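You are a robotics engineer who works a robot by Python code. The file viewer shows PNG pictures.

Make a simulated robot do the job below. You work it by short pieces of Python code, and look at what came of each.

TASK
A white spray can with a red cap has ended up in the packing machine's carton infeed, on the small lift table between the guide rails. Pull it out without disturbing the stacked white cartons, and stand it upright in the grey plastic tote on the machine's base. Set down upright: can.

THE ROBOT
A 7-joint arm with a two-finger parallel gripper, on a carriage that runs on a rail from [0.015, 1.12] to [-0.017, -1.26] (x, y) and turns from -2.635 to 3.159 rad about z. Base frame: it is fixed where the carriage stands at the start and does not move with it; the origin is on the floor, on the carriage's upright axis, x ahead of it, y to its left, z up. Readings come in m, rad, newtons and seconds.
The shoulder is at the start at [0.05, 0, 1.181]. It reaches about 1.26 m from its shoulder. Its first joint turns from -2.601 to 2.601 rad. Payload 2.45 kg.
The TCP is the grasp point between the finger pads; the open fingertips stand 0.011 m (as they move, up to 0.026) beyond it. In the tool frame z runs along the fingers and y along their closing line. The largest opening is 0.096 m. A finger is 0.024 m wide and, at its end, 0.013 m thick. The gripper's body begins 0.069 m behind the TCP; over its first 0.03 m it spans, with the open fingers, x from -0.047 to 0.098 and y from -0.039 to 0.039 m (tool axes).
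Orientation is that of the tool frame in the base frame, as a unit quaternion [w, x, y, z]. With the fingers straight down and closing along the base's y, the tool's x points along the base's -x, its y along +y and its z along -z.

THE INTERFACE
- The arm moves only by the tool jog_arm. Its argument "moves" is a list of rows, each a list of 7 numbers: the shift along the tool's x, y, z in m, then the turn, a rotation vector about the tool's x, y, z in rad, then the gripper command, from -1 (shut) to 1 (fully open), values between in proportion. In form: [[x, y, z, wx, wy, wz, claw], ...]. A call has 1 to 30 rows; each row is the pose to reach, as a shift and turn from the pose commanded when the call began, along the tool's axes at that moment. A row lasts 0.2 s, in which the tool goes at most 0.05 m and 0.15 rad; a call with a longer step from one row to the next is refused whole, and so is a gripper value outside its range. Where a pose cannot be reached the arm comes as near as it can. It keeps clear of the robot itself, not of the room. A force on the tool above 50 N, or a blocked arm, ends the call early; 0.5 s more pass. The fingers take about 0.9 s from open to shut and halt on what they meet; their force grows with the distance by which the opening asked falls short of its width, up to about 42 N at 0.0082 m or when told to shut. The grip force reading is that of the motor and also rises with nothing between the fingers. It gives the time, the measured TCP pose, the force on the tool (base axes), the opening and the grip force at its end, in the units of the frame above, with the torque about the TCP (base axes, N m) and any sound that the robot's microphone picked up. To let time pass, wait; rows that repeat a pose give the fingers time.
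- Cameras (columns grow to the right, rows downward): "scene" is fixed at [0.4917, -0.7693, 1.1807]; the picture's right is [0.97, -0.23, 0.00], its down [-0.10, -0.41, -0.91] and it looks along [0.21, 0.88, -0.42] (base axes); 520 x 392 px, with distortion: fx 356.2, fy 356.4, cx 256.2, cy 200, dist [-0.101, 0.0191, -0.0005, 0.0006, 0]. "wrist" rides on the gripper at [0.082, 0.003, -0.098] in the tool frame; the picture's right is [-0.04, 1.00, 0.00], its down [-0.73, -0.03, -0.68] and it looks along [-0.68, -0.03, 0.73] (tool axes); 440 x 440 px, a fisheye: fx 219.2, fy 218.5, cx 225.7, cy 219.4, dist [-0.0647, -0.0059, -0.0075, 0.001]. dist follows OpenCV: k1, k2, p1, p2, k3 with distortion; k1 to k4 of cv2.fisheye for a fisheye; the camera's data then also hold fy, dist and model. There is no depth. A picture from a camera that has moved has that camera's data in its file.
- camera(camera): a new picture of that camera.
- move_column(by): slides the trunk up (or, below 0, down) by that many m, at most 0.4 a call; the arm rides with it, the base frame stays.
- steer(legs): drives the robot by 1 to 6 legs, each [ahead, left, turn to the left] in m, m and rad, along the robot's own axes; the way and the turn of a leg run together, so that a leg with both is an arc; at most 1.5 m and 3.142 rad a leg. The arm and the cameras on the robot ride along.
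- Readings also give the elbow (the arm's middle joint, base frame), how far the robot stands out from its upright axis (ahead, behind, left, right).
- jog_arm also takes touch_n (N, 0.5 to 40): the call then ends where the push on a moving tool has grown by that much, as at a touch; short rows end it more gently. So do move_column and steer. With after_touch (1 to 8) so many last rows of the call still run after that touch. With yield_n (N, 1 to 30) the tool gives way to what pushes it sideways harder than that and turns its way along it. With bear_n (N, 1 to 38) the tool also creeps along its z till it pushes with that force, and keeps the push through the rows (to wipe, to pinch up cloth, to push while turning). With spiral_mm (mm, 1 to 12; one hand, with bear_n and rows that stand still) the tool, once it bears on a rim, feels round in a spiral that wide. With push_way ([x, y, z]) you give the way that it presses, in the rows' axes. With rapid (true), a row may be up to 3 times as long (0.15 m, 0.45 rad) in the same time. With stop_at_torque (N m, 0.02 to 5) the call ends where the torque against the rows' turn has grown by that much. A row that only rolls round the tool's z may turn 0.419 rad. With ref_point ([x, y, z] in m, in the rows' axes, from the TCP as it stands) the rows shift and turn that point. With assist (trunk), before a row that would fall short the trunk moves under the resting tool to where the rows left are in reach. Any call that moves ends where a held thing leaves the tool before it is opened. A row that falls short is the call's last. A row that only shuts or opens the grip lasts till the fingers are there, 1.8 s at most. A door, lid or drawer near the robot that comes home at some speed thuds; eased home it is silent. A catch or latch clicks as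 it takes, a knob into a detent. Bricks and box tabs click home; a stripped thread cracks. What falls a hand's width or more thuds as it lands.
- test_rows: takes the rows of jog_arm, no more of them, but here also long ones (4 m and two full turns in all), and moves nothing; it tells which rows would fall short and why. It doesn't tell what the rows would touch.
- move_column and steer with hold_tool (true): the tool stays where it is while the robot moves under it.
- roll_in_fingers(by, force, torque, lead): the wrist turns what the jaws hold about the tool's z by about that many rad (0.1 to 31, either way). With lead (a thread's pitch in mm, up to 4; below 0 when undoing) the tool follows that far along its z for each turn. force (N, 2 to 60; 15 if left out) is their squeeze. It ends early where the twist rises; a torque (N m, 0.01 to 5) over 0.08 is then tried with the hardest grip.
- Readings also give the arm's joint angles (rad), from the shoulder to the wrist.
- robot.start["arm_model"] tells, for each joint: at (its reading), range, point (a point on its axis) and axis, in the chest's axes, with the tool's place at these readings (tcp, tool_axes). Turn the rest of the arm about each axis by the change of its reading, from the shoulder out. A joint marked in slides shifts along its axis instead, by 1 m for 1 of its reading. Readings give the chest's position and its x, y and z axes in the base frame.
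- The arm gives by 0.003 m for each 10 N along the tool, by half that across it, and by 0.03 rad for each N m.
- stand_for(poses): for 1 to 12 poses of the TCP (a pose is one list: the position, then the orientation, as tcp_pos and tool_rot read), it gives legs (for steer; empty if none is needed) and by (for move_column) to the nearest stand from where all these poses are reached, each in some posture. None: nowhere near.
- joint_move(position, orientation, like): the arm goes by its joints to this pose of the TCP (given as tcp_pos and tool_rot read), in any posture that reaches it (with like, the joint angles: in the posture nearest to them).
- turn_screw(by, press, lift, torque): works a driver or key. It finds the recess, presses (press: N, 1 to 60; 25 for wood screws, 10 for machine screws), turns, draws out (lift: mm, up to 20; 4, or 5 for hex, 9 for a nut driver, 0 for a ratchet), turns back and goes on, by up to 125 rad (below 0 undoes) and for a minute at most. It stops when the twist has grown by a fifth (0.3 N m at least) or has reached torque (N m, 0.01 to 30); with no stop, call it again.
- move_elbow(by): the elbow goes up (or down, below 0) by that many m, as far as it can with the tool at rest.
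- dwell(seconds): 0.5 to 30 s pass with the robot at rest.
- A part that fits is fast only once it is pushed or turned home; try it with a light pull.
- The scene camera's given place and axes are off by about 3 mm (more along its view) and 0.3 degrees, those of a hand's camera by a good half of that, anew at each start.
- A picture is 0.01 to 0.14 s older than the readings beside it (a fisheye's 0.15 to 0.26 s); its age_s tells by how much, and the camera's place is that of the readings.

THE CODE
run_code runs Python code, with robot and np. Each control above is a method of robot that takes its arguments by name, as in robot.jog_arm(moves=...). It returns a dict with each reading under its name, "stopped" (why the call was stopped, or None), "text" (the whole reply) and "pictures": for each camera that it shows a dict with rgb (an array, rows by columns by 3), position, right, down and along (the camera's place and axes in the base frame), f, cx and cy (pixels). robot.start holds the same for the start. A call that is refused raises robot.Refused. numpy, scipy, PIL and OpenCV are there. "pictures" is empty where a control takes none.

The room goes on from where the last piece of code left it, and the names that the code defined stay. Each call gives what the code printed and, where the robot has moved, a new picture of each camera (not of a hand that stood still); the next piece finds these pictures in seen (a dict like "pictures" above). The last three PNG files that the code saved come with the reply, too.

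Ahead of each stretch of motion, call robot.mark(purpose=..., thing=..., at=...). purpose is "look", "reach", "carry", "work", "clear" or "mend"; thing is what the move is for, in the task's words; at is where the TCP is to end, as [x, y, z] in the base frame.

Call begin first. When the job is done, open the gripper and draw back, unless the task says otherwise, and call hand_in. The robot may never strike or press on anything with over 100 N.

Request:
begin()

```text
The code runs in /workdir/runs/start0.
clock: 0.0
tcp_pos: [0.6363, 0.6546, 1.1662]
tool_rot: [0.0, 0.001, 1.0, 0.0]
force: [0.2, 0.7, 0.3]
moment: [0.03, 0.02, 0.03]
finger_gap: 0.0958
finger_force: 0.1
joint angles: [-0.841, 1.798, 0.227, 0.216, 0.0, -1.798, 0.84]
elbow: [0.5688, 0.5814, 1.3622]
trunk travel left (down, up): [-0.686, 0.024]
robot x, y, heading: [-0.0006, 0.0048, -0.003]
stands out: [0.689, 0.218, 1.331, 1.471]
chest position: [0.0013, -0.0005, 1.181]
chest axes: [[1.0, 0.0, 0.0], [0.0, 1.0, 0.0], [0.0, 0.0, 1.0]]
at 0 s; pictures: scene, wrist
```

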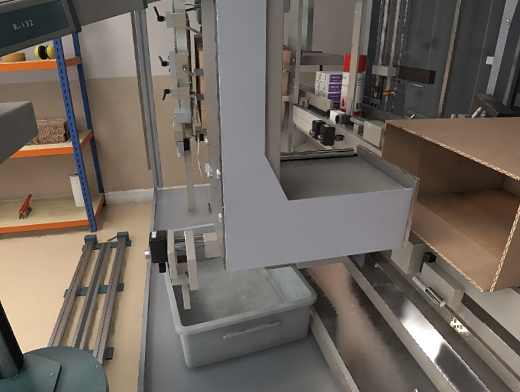

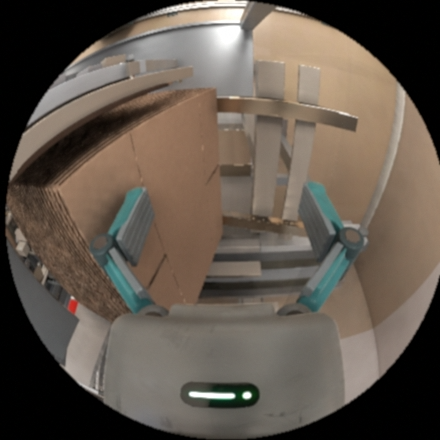

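```python
from PIL import Image
import json
s=robot.start
for k,v in s.items():
    if k!='pictures': print(k, v)
for k,p in s['pictures'].items():
    print(k,{a:b for a,b in p.items() if a!='rgb'})
    im=Image.fromarray(p['rgb']); im.resize((im.width*3,im.height*3),Image.LANCZOS).save(f'{k}0.png')
```

```text
stopped None
text clock: 0.0
tcp_pos: [0.6363, 0.6546, 1.1662]
tool_rot: [0.0, 0.001, 1.0, 0.0]
force: [0.2, 0.7, 0.3]
moment: [0.03, 0.02, 0.03]
finger_gap: 0.0958
finger_force: 0.1
joint angles: [-0.841, 1.798, 0.227, 0.216, 0.0, -1.798, 0.84]
elbow: [0.5688, 0.5814, 1.3622]
trunk travel left (down, up): [-0.686, 0.024]
robot x, y, heading: [-0.0006, 0.0048, -0.003]
stands out: [0.689, 0.218, 1.331, 1.471]
chest position: [0.0013, -0.0005, 1.181]
chest axes: [[1.0, 0.0, 0.0], [0.0, 1.0, 0.0], [0.0, 0.0, 1.0]]
clock 0.0
tcp_pos [0.6363, 0.6546, 1.1662]
tool_rot [0.0, 0.001, 1.0, 0.0]
force [0.2, 0.7, 0.3]
moment [0.03, 0.02, 0.03]
finger_gap 0.0958
finger_force 0.1
joint angles [-0.841, 1.798, 0.227, 0.216, 0.0, -1.798, 0.84]
elbow [0.5688, 0.5814, 1.3622]
trunk travel left (down, up) [-0.686, 0.024]
robot x, y, heading [-0.0006, 0.0048, -0.003]
stands out [0.689, 0.218, 1.331, 1.471]
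chest position [0.0013, -0.0005, 1.181]
chest axes [[1.0, 0.0, 0.0], [0.0, 1.0, 0.0], [0.0, 0.0, 1.0]]
arm_model {'at': [-0.84038, 1.79717, 0.22637, 0.2159, 0.0, -1.79734, 0.84038], 'range': [[-2.56563, 2.56563], [0.66323, 2.40855], [0.0, 0.29671], [0.0, 0.29671], [-2.86234, 2.86234], [-2.00713, 2.00713], [-3.00197, 3.00197]], 'point': [[0.05, 0.0, -0.13], [0.05, 0.0, 0.0], [0.4182, 0.4111, 0.1271], [0.5715, 0.5823, 0.1801], [0.5715, 0.5823, 0.1801], [0.6365, 0.6549, 0.2025], [0.6365, 0.6549, 0.1375]], 'axis': [[0.0, 0.0, -1.0], [0.7449, -0.6672, 0.0], [0.6501, 0.7259, 0.2245], [0.6501, 0.7259, 0.2245], [0.6501, 0.7259, 0.2245], [0.7449, -0.6672, 0.0], [0.0, 0.0, -1.0]], 'slides': [False, False, True, True, False, False, False], 'tcp': [0.6365, 0.6549, -0.0141], 'tool_axes': [[-1.0, 0.0, 0.0], [0.0, 1.0, 0.0], [0.0, 0.0, -1.0]]}
scene {'position': array([ 0.4917, -0.7693,  1.1807]), 'right': array([ 0.9731, -0.2304,  0.    ]), 'down': array([-0.0972, -0.4104, -0.9067]), 'along': array([ 0.2089,  0.8823, -0.4218]), 'f': 356.2, 'cx': 256.2, 'cy': 200.0, 'fy': 356.4, 'dist': array([-0.101 ,  0.0191, -0.0005,  0.0006,  0.    ]), 'model': 'radial', 'age_s': 0.074}
wrist {'position': array([0.5547, 0.6574, 1.2658]), 'right': array([4.010e-02, 9.992e-01, 2.000e-04]), 'down': array([ 0.7345, -0.0295,  0.678 ]), 'along': array([ 0.6774, -0.027 , -0.7351]), 'f': 219.2, 'cx': 225.7, 'cy': 219.4, 'fy': 218.5, 'dist': array([-0.0647, -0.0059, -0.0075,  0.001 ]), 'model': 'fisheye', 'age_s': 0.164}
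at 0 s; pictures: scene0.png, wrist0.png
```

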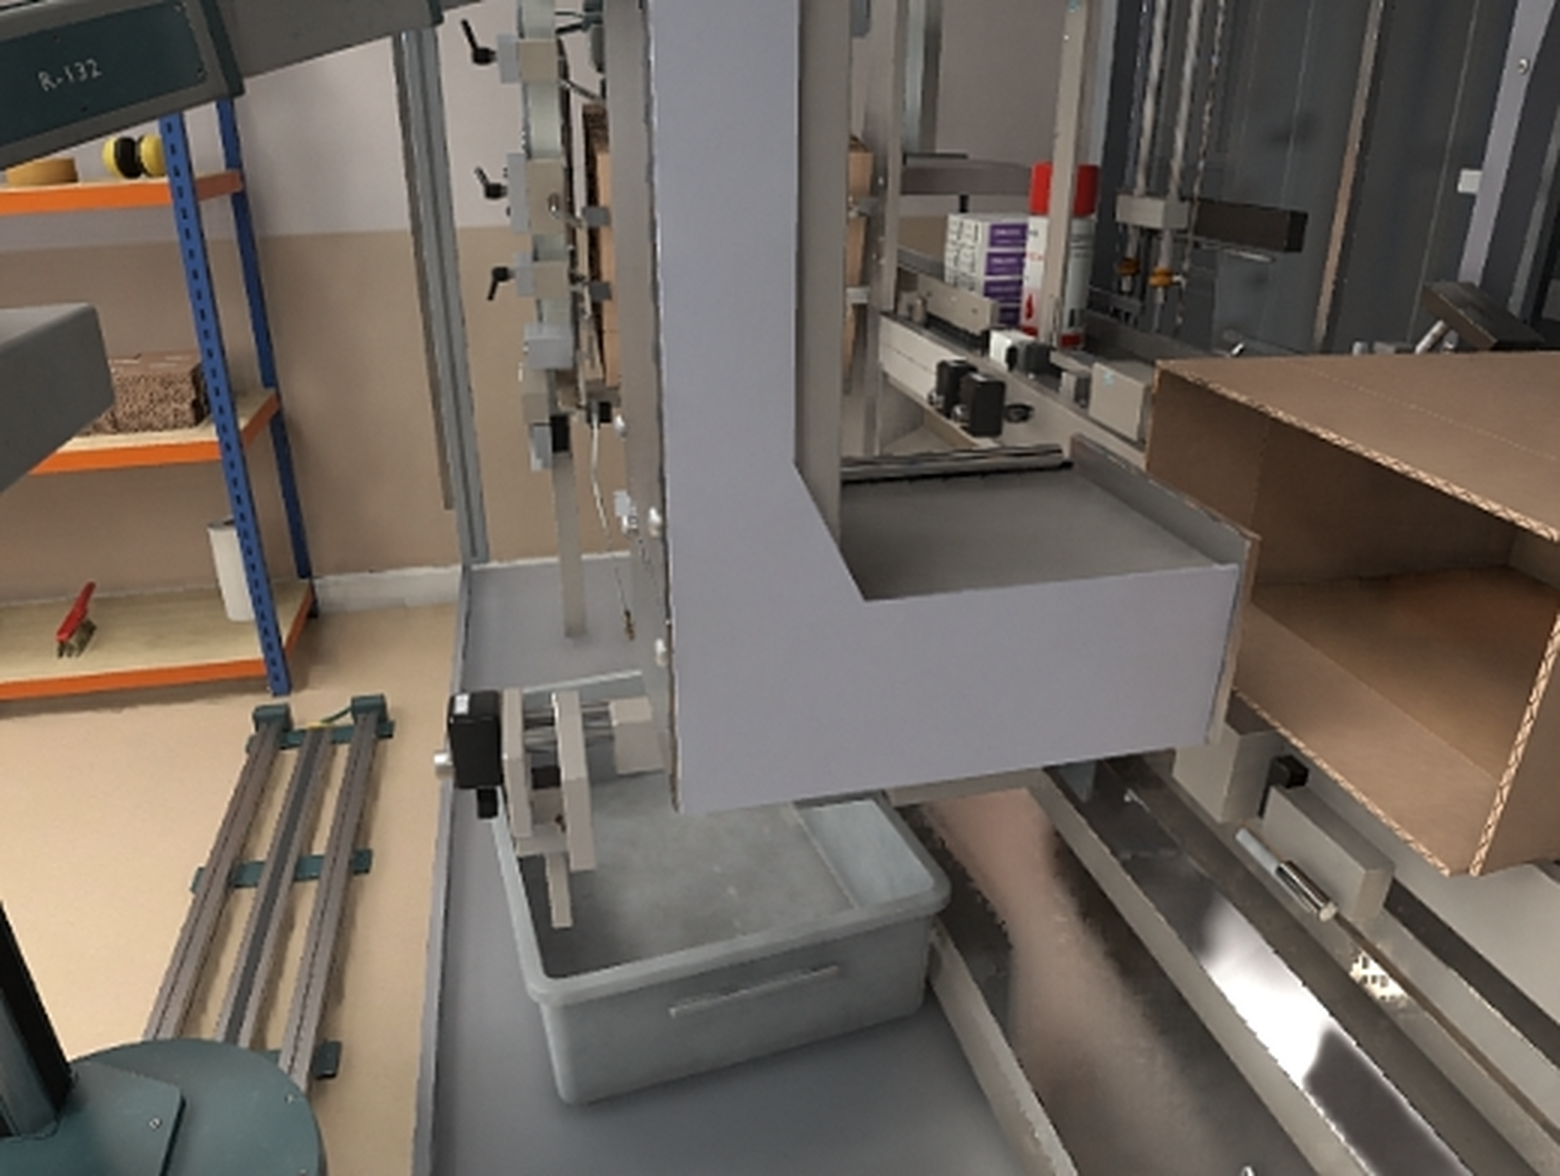

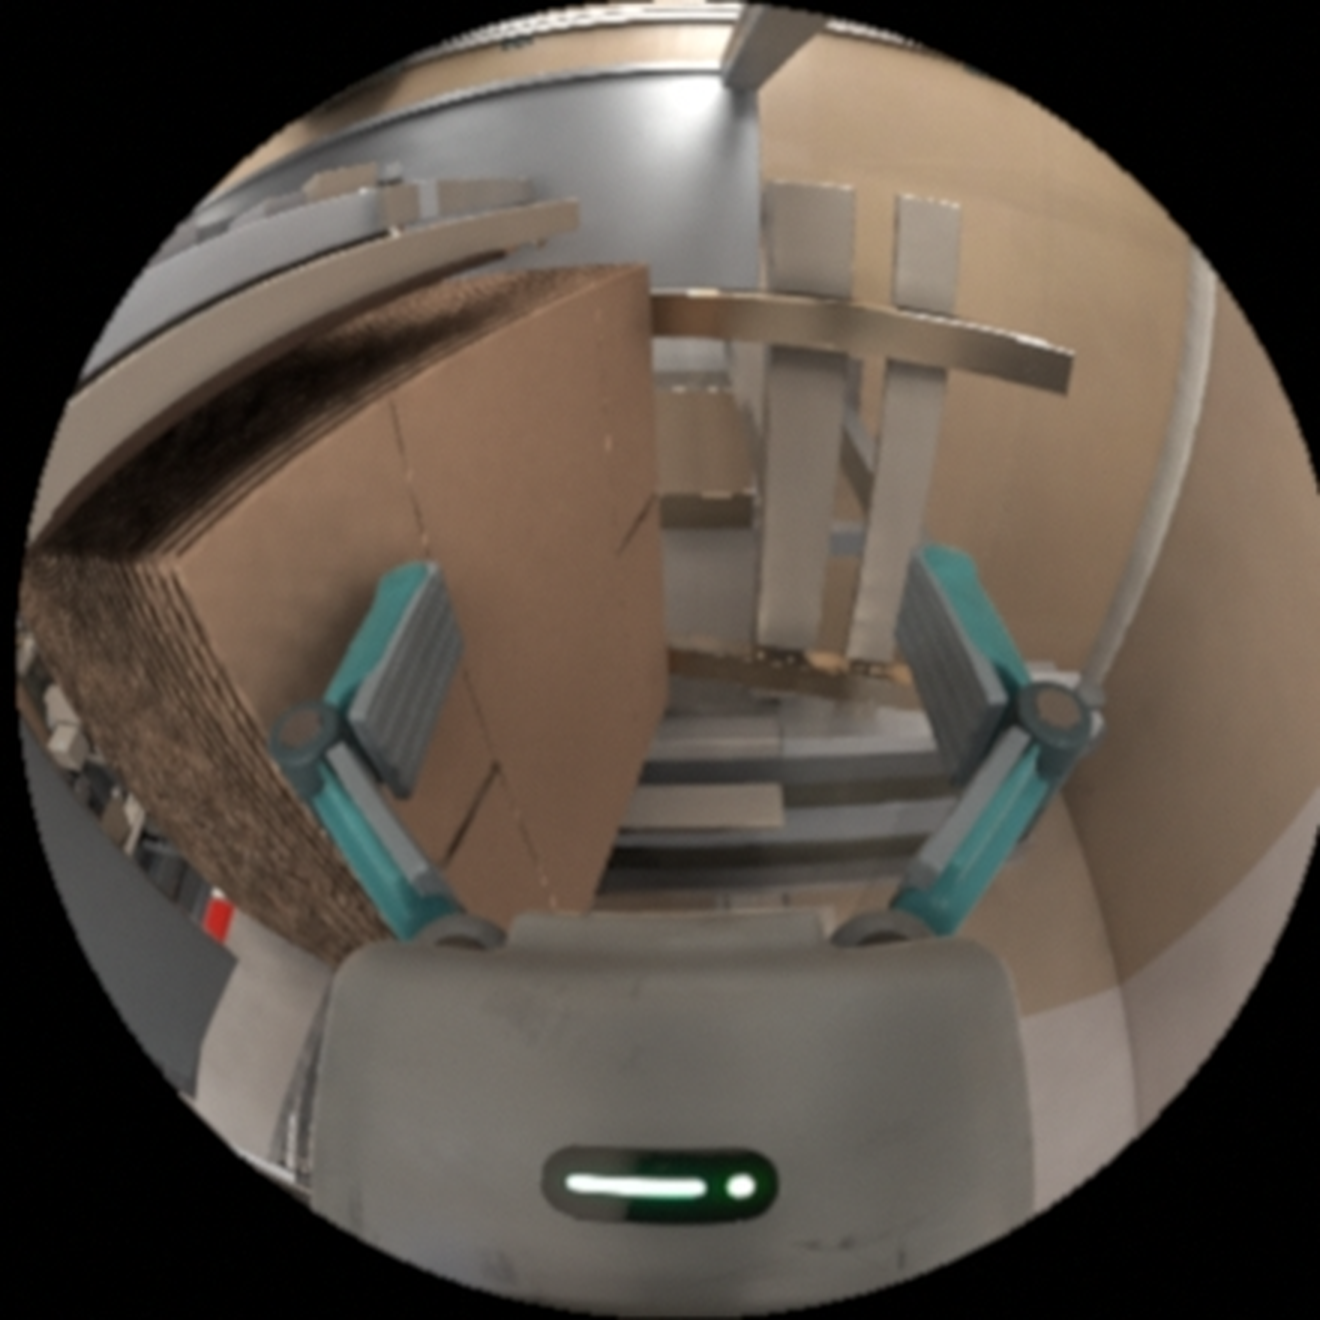

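```python
import cv2
from scipy.spatial.transform import Rotation as R
def Kof(p): return np.array([[p['f'],0,p['cx']],[0,p.get('fy',p['f']),p['cy']],[0,0,1.]])
def Rof(p): return np.array([p['right'],p['down'],p['along']]).T
def ray(p,u,v):
    pts=np.array([[[u,v]]],float)
    if p['model']=='fisheye':
        x=(u-p['cx'])/p['f'];y=(v-p['cy'])/p['fy'];td=np.hypot(x,y);k=p['dist']
        th=np.linspace(0,1.5,3000);f=th*(1+k[0]*th**2+k[1]*th**4+k[2]*th**6+k[3]*th**8)
        m=np.argmax(f);t=np.interp(td,f[:m+1],th[:m+1])
        d=np.array([np.sin(t)*x/max(td,1e-9),np.sin(t)*y/max(td,1e-9),np.cos(t)])
    else:
        q=cv2.undistortPoints(pts,Kof(p),np.array(p['dist']))[0,0]; d=np.array([q[0],q[1],1.]);d/=np.linalg.norm(d)
    return np.array(p['position']),Rof(p)@d
def proj(p,X):
    X=np.atleast_2d(X).astype(float);c=(X-p['position'])@Rof(p)
    if p['model']=='fisheye':
        r=np.hypot(c[:,0],c[:,1]);th=np.arctan2(r,c[:,2]);k=p['dist'];f=th*(1+k[0]*th**2+k[1]*th**4+k[2]*th**6+k[3]*th**8)
        return np.c_[p['cx']+p['f']*f*c[:,0]/r,p['cy']+p['fy']*f*c[:,1]/r]
    return cv2.projectPoints(c,np.zeros(3),np.zeros(3),Kof(p),np.array(p['dist']))[0][:,0]
def tri(*obs):
    A=np.zeros((3,3));b=np.zeros(3);rs=[ray(*o) for o in obs]
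    for o,d in rs:
        M=np.eye(3)-np.outer(d,d);A+=M;b+=M@o
    X=np.linalg.solve(A,b)
    return X,[float(np.linalg.norm(np.cross(X-o,d))) for o,d in rs]
def hit(p,u,v,ax,val):
    o,d=ray(p,u,v);return o+d*(val-o[ax])/d[ax]
def crop(p,box,sc,name,grid=10):
    from PIL import ImageDraw
    im=Image.fromarray(p['rgb']).crop(box);im=im.resize((im.width*sc,im.height*sc),Image.BICUBIC)
    d=ImageDraw.Draw(im)
    for u in range((box[0]//grid+1)*grid,box[2],grid):
        x=(u-box[0]+.5)*sc;d.line([x,0,x,8],fill=(255,255,0));d.text((x+2,8),str(u),fill=(255,255,0))
    for v in range((box[1]//grid+1)*grid,box[3],grid):
        y=(v-box[1]+.5)*sc;d.line([0,y,8,y],fill=(255,255,0));d.text((10,y-4),str(v),fill=(255,255,0))
    im.save(name)
np.set_printoptions(precision=4,suppress=True)
S0=s['pictures']['scene'];W0=s['pictures']['wrist']
print(tri((S0,354.5,62),(W0,72.5,305)))
crop(S0,(270,0,420,170),8,'a.png')
crop(W0,(0,200,130,400),7,'b.png')
crop(S0,(130,150,340,392),5,'c.png')
```

```text
(array([1.0113, 0.2094, 1.1129]), [0.005239674703675355, 0.005238932032369548])
at 0 s; pictures: a.png, b.png, c.png
```

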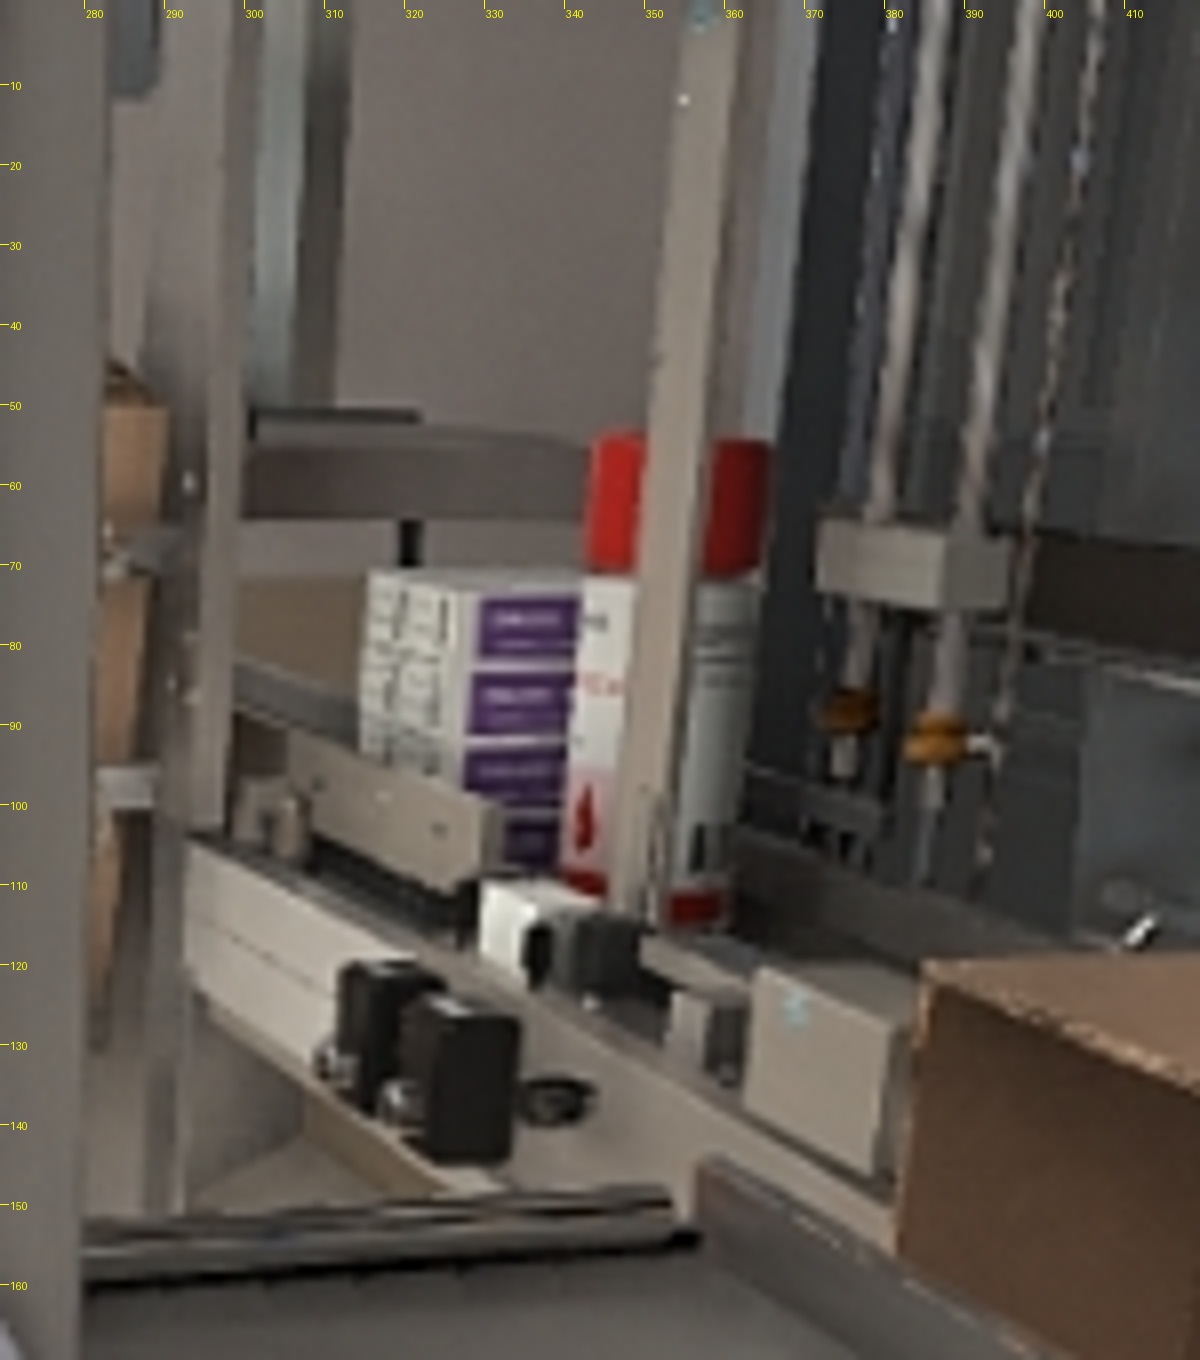

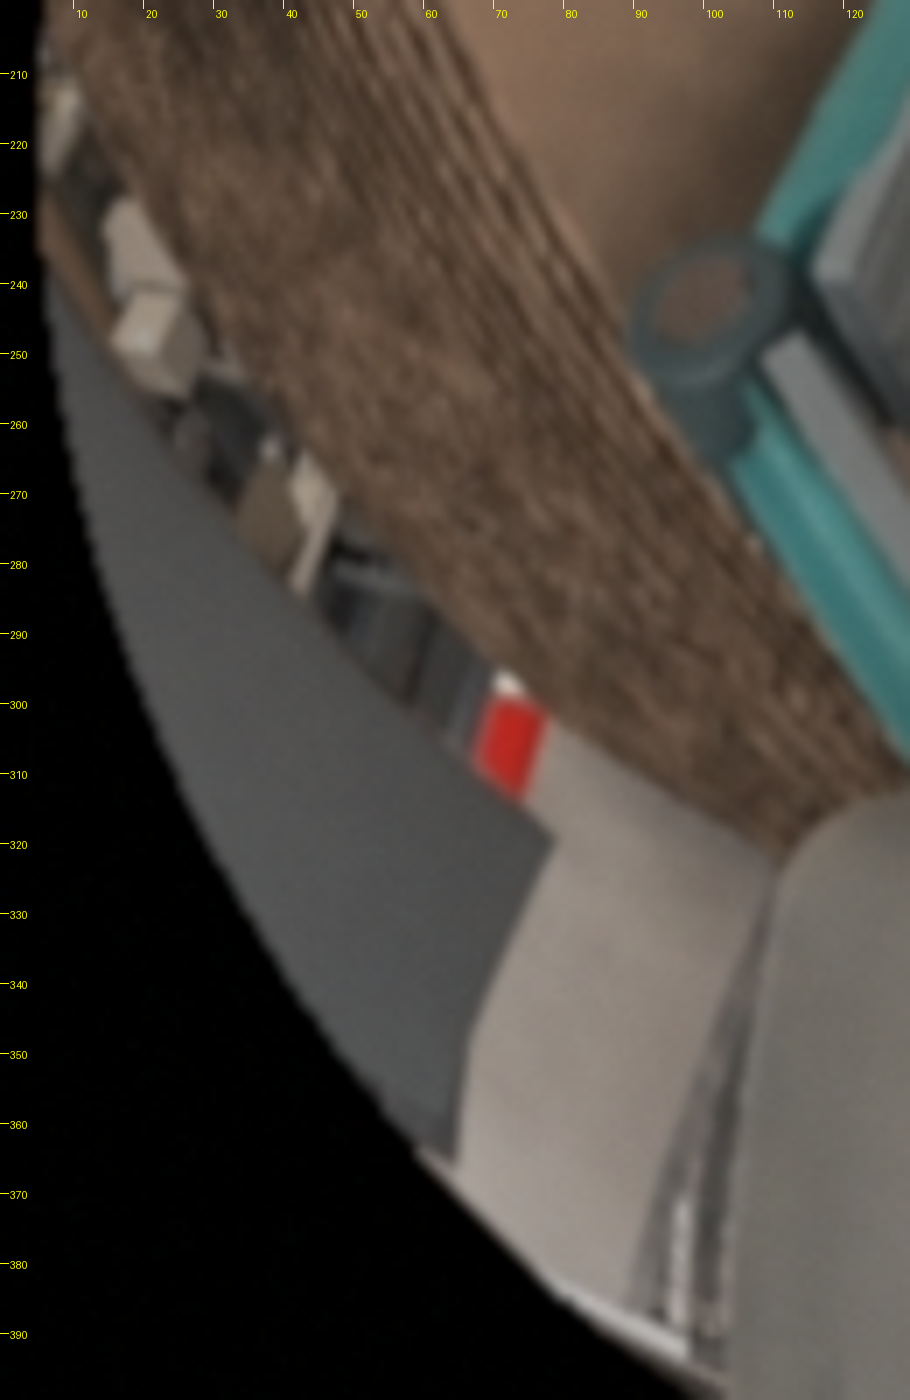

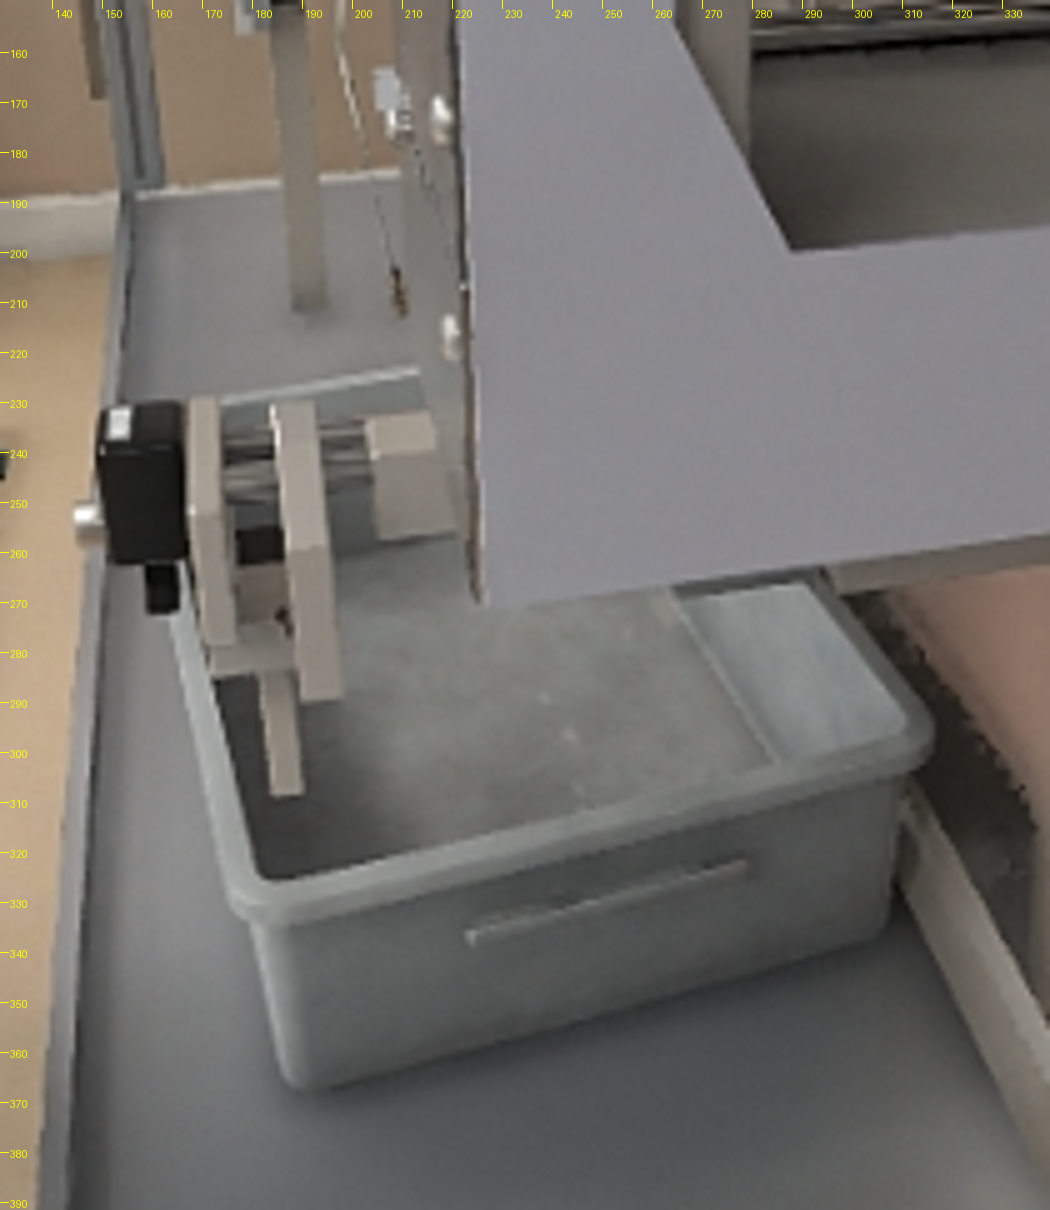

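```python
def virt(p,fwd,up=(0,0,1),f=400,size=(1000,1000),name=None):
    fwd=np.array(fwd,float);fwd/=np.linalg.norm(fwd);r=np.cross(fwd,up);r/=np.linalg.norm(r);dn=np.cross(fwd,r)
    w,h=size;uu,vv=np.meshgrid(np.arange(w),np.arange(h))
    D=((uu-w/2)/f)[...,None]*r+((vv-h/2)/f)[...,None]*dn+fwd
    px=proj(p,D.reshape(-1,3)+p['position']).reshape(h,w,2).astype(np.float32)
    c=(D@Rof(p));bad=np.arctan2(np.hypot(c[...,0],c[...,1]),c[...,2])>1.25
    px[bad]=-10
    im=cv2.remap(p['rgb'],px[...,0],px[...,1],cv2.INTER_CUBIC)
    q=dict(rgb=im,position=p['position'],right=r,down=dn,along=fwd,f=f,fy=f,cx=w/2,cy=h/2,dist=np.zeros(5),model='radial')
    if name: crop(q,(0,0,w,h),1,name,grid=50)
    return q
print('post foot',tri((S0,158,187),(W0,247,28)))
V=virt(W0,(0,0,-1),up=(1,0,0),f=300,size=(1200,1200),name='a.png')
V2=virt(W0,(0.5,-1,-0.4),f=450,size=(1200,1200),name='b.png')
crop(S0,(120,0,240,230),6,'c.png')
```

```text
post foot (array([0.4102, 0.7266, 0.5744]), [0.009026070996526326, 0.009026216824949643])
at 0 s; pictures: a.png, b.png, c.png
```

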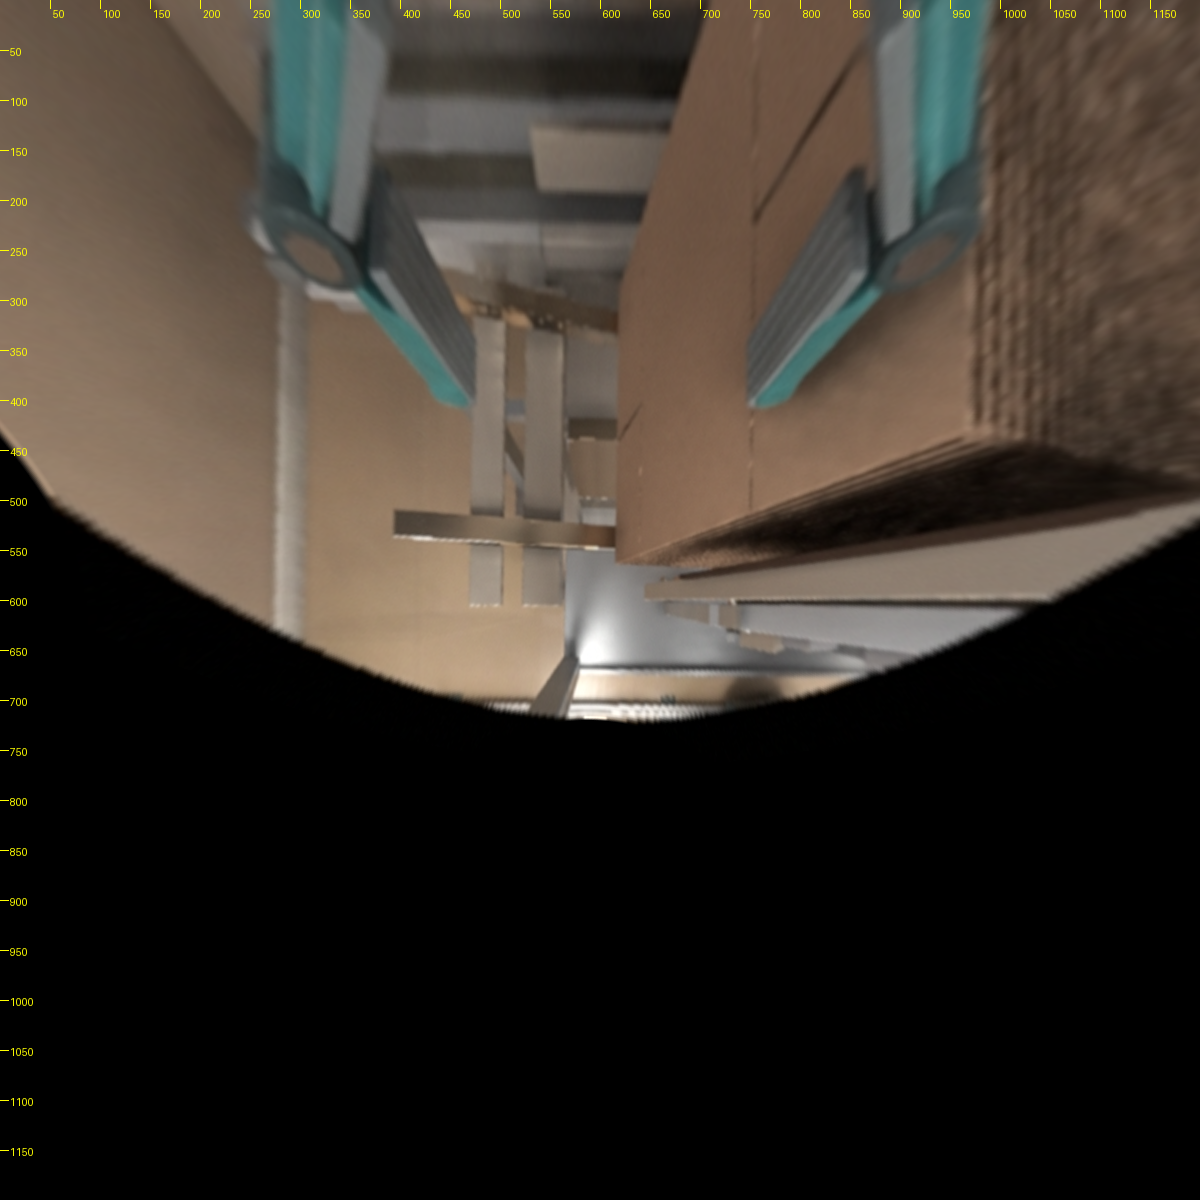

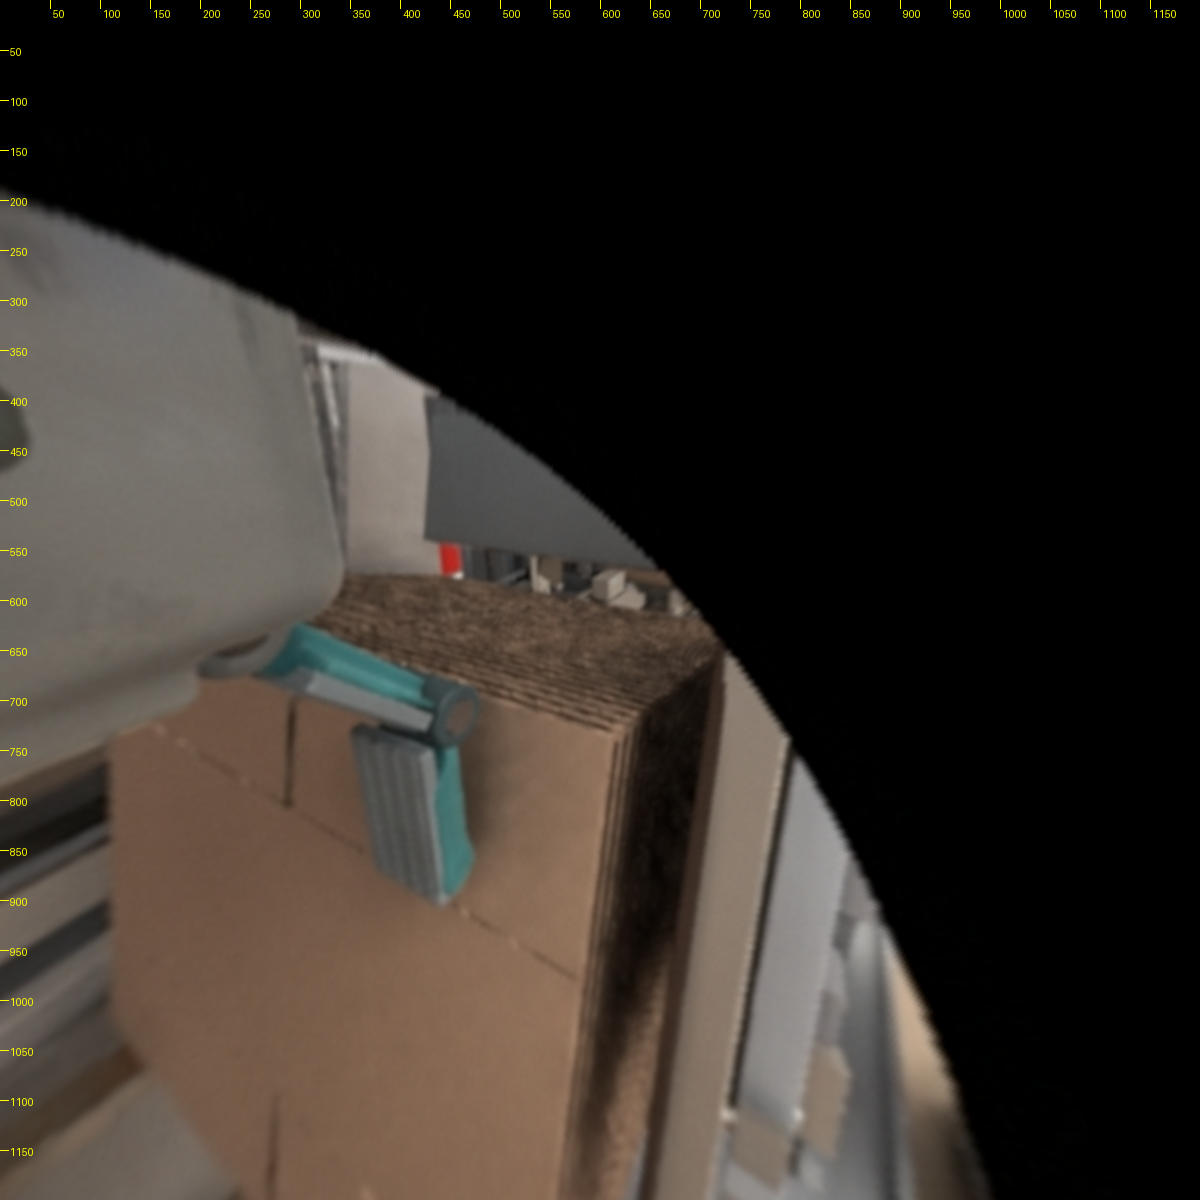

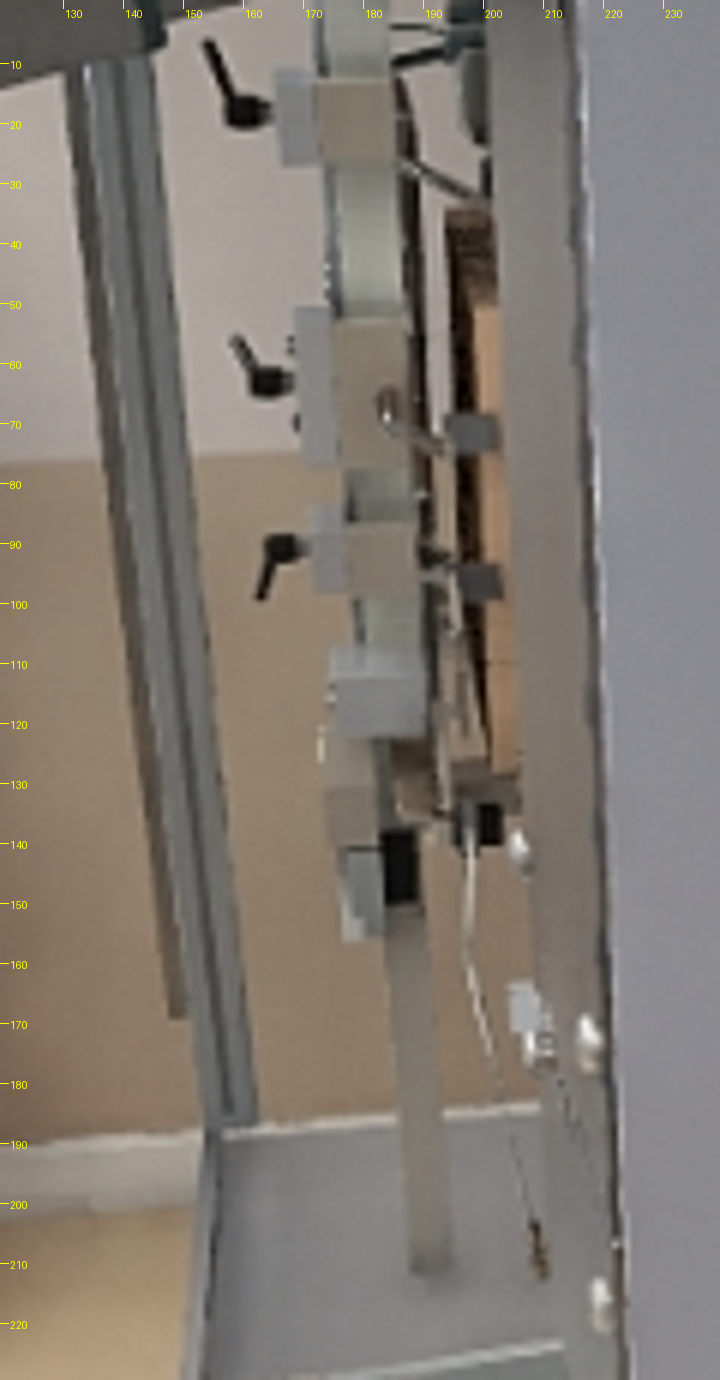

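```python
print('stack top corner',tri((S0,193.5,34.5),(V,970,437)))
print('bar foot',tri((S0,190,211),(W0,192,72)))
for y in (0.3,0.4,0.5,0.55):
    print(y,[hit(S0,u,v,1,y) for u,v in [(172,2),(184,2),(154,6),(165,20),(187,211),(193,211),(177,155),(174,110)]])
for y in (0.7,0.73):
    print(y,[hit(S0,u,v,1,y) for u,v in [(130,12),(134,12),(145,12),(154,187),(162,187)]])
crop(W0,(20,0,290,180),5,'a.png')
V3=virt(W0,(0,-0.3,-1),up=(1,0,0),f=900,size=(1400,800),name='b.png')
SV=virt(S0,(0,1,0),f=700,size=(1600,1600))
crop(SV,(400,650,1600,1600),1,'c.png',grid=50)
```

```text
stack top corner (array([0.5897, 0.5715, 1.1942]), [0.003423412127067866, 0.003423790468737533])
bar foot (array([0.5532, 0.5484, 0.5318]), [0.026399121658259257, 0.026399785502887234])
0.3 [array([0.5153, 0.3   , 1.2724]), array([0.5469, 0.3   , 1.2723]), array([0.4677, 0.3   , 1.2629]), array([0.4935, 0.3   , 1.228 ]), array([0.5104, 0.3   , 0.6546]), array([0.53  , 0.3   , 0.6524]), array([0.4954, 0.3   , 0.8482]), array([0.4983, 0.3   , 0.9854])]
0.4 [array([0.5175, 0.4   , 1.281 ]), array([0.5521, 0.4   , 1.2809]), array([0.4654, 0.4   , 1.2706]), array([0.4937, 0.4   , 1.2324]), array([0.5122, 0.4   , 0.6054]), array([0.5336, 0.4   , 0.603 ]), array([0.4957, 0.4   , 0.8172]), array([0.4989, 0.4   , 0.9671])]
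0.5 [array([0.5197, 0.5   , 1.2895]), array([0.5572, 0.5   , 1.2894]), array([0.4632, 0.5   , 1.2783]), array([0.4939, 0.5   , 1.2368]), array([0.5139, 0.5   , 0.5562]), array([0.5371, 0.5   , 0.5536]), array([0.496 , 0.5   , 0.7861]), array([0.4995, 0.5   , 0.9489])]
0.55 [array([0.5208, 0.55  , 1.2938]), array([0.5598, 0.55  , 1.2937]), array([0.4621, 0.55  , 1.2822]), array([0.494, 0.55 , 1.239]), array([0.5148, 0.55  , 0.5316]), array([0.5389, 0.55  , 0.5289]), array([0.4962, 0.55  , 0.7705]), array([0.4998, 0.55  , 0.9397])]
0.7 [array([0.3719, 0.7   , 1.2749]), array([0.386 , 0.7   , 1.2746]), array([0.4249, 0.7   , 1.2739]), array([0.3862, 0.7   , 0.5887]), array([0.4199, 0.7   , 0.5853])]
0.73 [array([0.3694, 0.73  , 1.2768]), array([0.3838, 0.73  , 1.2765]), array([0.4235, 0.73  , 1.2759]), array([0.384 , 0.73  , 0.5766]), array([0.4184, 0.73  , 0.5732])]
at 0 s; pictures: a.png, b.png, c.png
```

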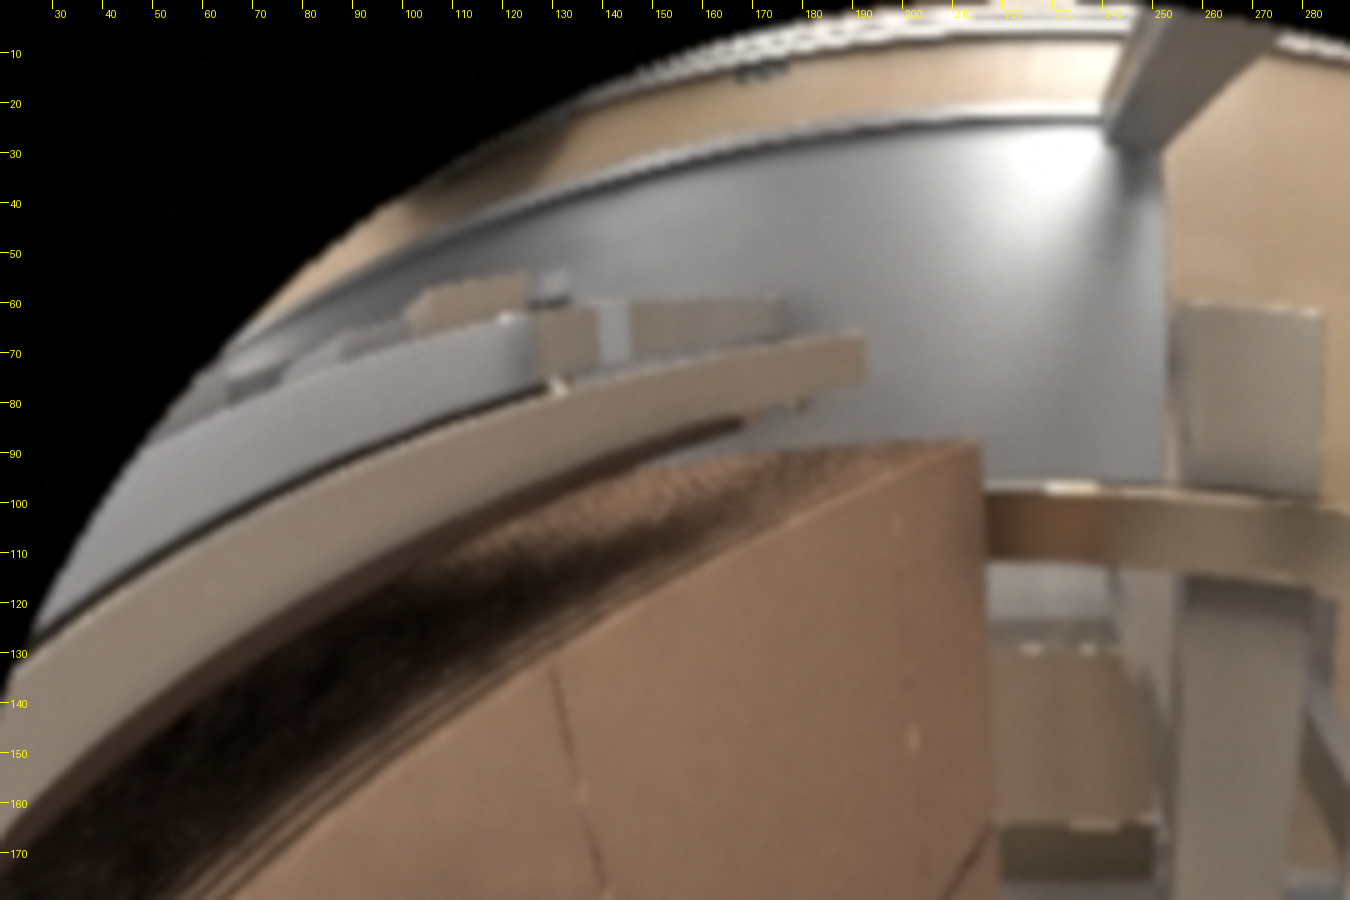

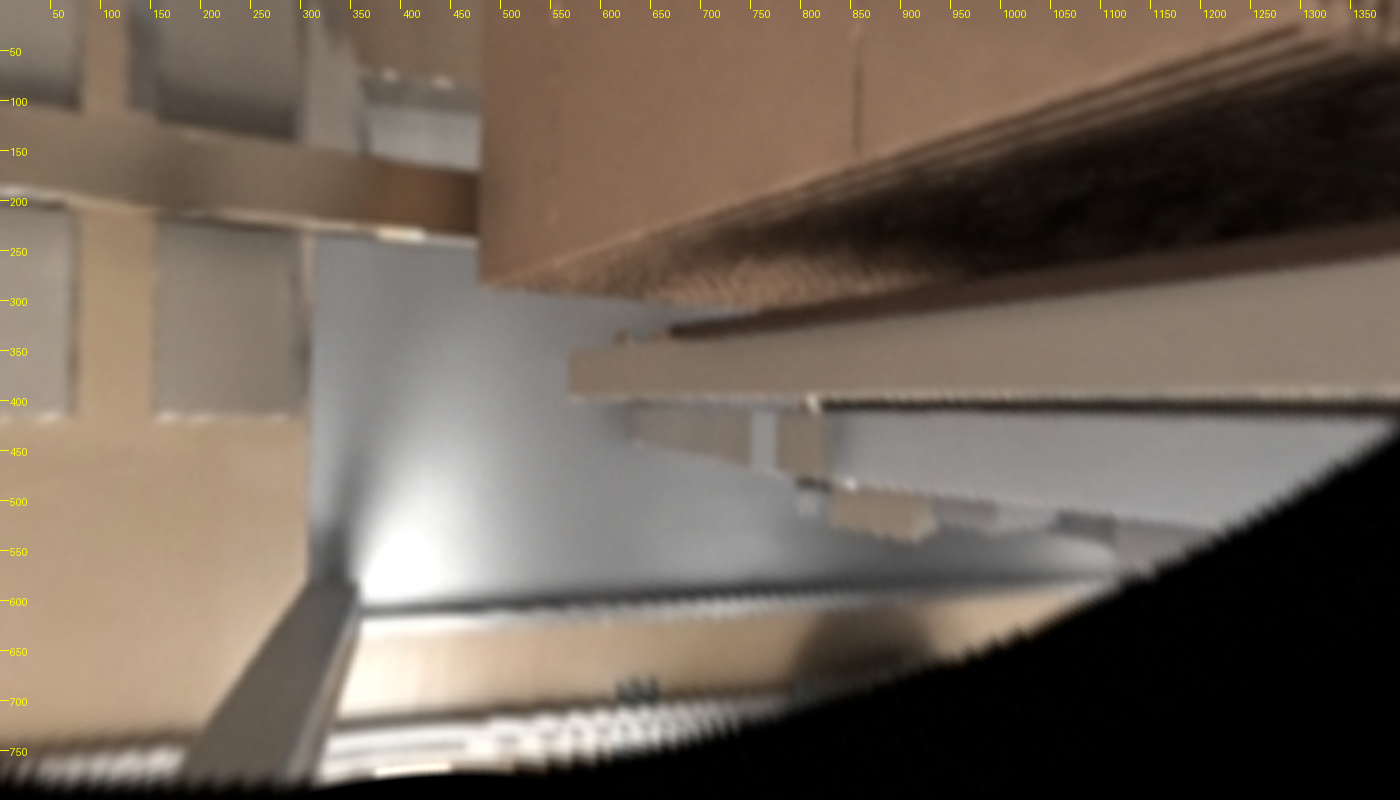

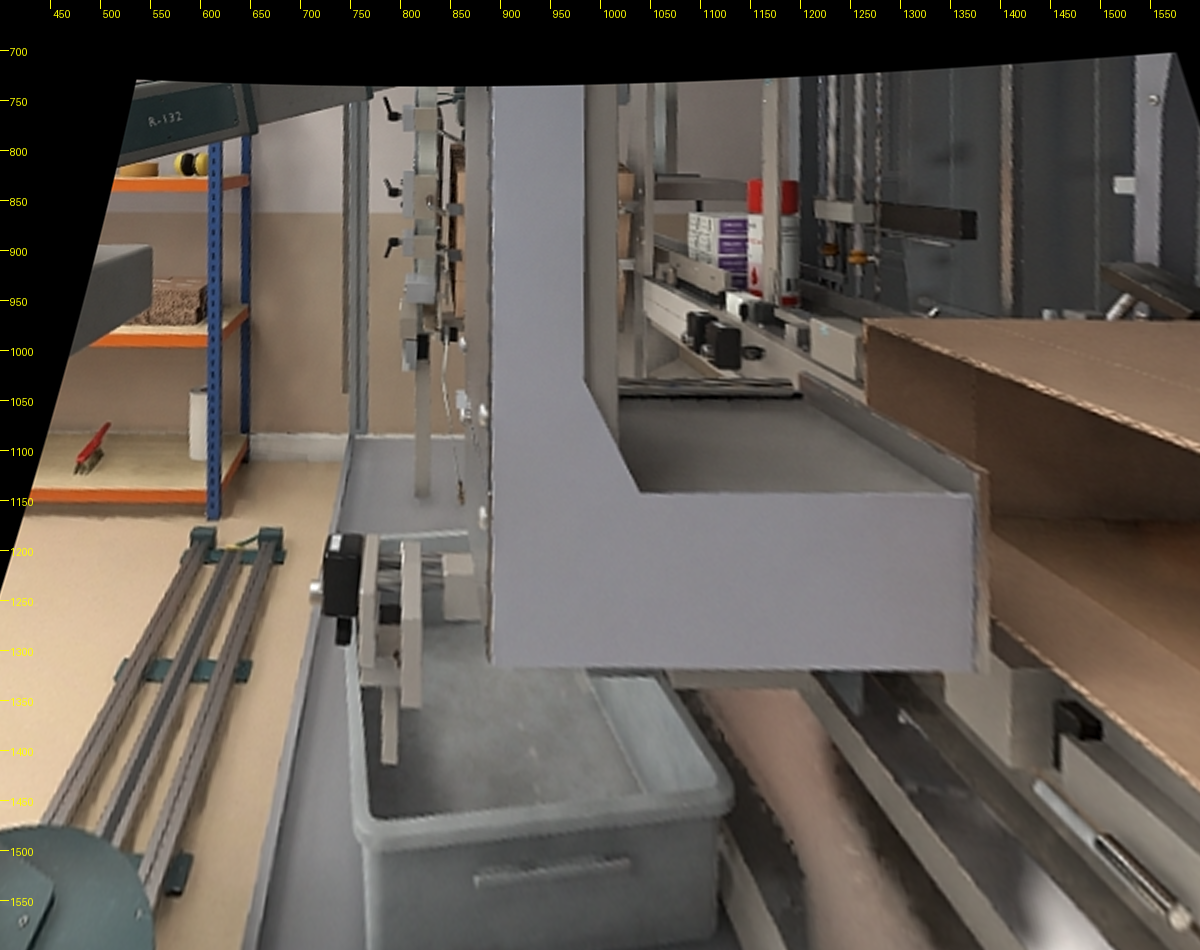

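```python
from scipy.interpolate import PchipInterpolator
R0=R.from_matrix(np.diag([-1.,1,-1]))
def ori(pitch,yaw): # deg: pitch forward from straight down, yaw about base z
    return R.from_euler('z',yaw,degrees=True)*R.from_euler('y',-pitch,degrees=True)*R0
def q2R(q): return R.from_quat([q[1],q[2],q[3],q[0]])
last=s
def pose(): return np.array(last['tcp_pos']),q2R(last['tool_rot'])
def plan(wps,step=0.04,astep=6,ease=True):
    W=np.array(wps,float) # x y z pitch yaw claw
    d=np.maximum(np.linalg.norm(np.diff(W[:,:3],axis=0),axis=1)/step,np.linalg.norm(np.diff(W[:,3:5],axis=0),axis=1)/astep)
    t=np.r_[0,np.cumsum(d)];f=PchipInterpolator(t,W)
    n=int(np.ceil(t[-1]))+(1 if ease else 0)
    w=np.ones(n)
    if ease and n>2: w[0]=w[-1]=0.5
    return f(np.cumsum(w)/w.sum()*t[-1])
def rows(P):
    p,Rt=pose();out=[]
    for w in P:
        out.append([*Rt.inv().apply(w[:3]-p),*(Rt.inv()*ori(w[3],w[4])).as_rotvec(),float(np.clip(w[5],-1,1))])
    return [[float(x) for x in r] for r in out]
def info(P,sh=(0.05,0,1.181)):
    for w in P:
        wc=w[:3]-ori(w[3],w[4]).apply([0,0,0.2166]);d=wc-np.array(sh)
        print(w,'wrist',wc,'L %.3f el %.0f'%(np.linalg.norm(d),np.degrees(np.arcsin(d[2]/np.linalg.norm(d)))))
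def go(P,**kw):
    global last
    last=robot.jog_arm(moves=rows(P),**kw);print(last['text']);return last
P=plan([[.6363,.6546,1.1662,0,0,1],[.585,.648,1.17,0,0,1],[.535,.622,1.175,0,0,1],[.48,.583,1.18,2,0,1],[.42,.52,1.18,10,-3,1],[.385,.45,1.18,19,-9,1],[.375,.38,1.18,27,-15,1]],step=0.035)
info(P)
print(robot.test_rows(moves=rows(P))['text'])
```

```text
[0.6187 0.6537 1.1674 0.     0.     1.    ] wrist [0.6187 0.6537 1.384 ] L 0.890 el 13
[0.5853 0.6481 1.17   0.     0.     1.    ] wrist [0.5853 0.6481 1.3866] L 0.865 el 14
[0.5544 0.6342 1.173  0.     0.     1.    ] wrist [0.5544 0.6342 1.3896] L 0.837 el 14
[0.5251 0.6159 1.176  0.0861 0.     1.    ] wrist [0.5247 0.6159 1.3926] L 0.806 el 15
[0.4967 0.5964 1.1792 1.082  0.     1.    ] wrist [0.4926 0.5964 1.3957] L 0.773 el 16
[ 0.4704  0.5747  1.18    2.7118 -0.0987  1.    ] wrist [0.4601 0.5747 1.3964] L 0.738 el 17
[ 0.4452  0.5506  1.18    5.7352 -1.127   1.    ] wrist [0.4235 0.551  1.3955] L 0.699 el 18
[ 0.4231  0.5244  1.18    9.4245 -2.7327  1.    ] wrist [0.3876 0.5261 1.3937] L 0.660 el 19
[ 0.4045  0.4956  1.18   13.1733 -4.8504  1.    ] wrist [0.3553 0.4998 1.3909] L 0.622 el 20
[ 0.3892  0.4642  1.18   17.2401 -7.7335  1.    ] wrist [0.3256 0.4728 1.3869] L 0.585 el 21
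[  0.381    0.4317   1.18    21.1857 -10.572    1.    ] wrist [0.3041 0.446  1.382 ] L 0.551 el 21
[  0.3758   0.3976   1.18    25.0693 -13.4917   1.    ] wrist [0.2866 0.419  1.3762] L 0.519 el 22
[  0.375   0.38    1.18   27.    -15.      1.   ] wrist [0.28   0.4055 1.373 ] L 0.504 el 22
every row is in reach
at 0 s; pictures: scene, wrist
```

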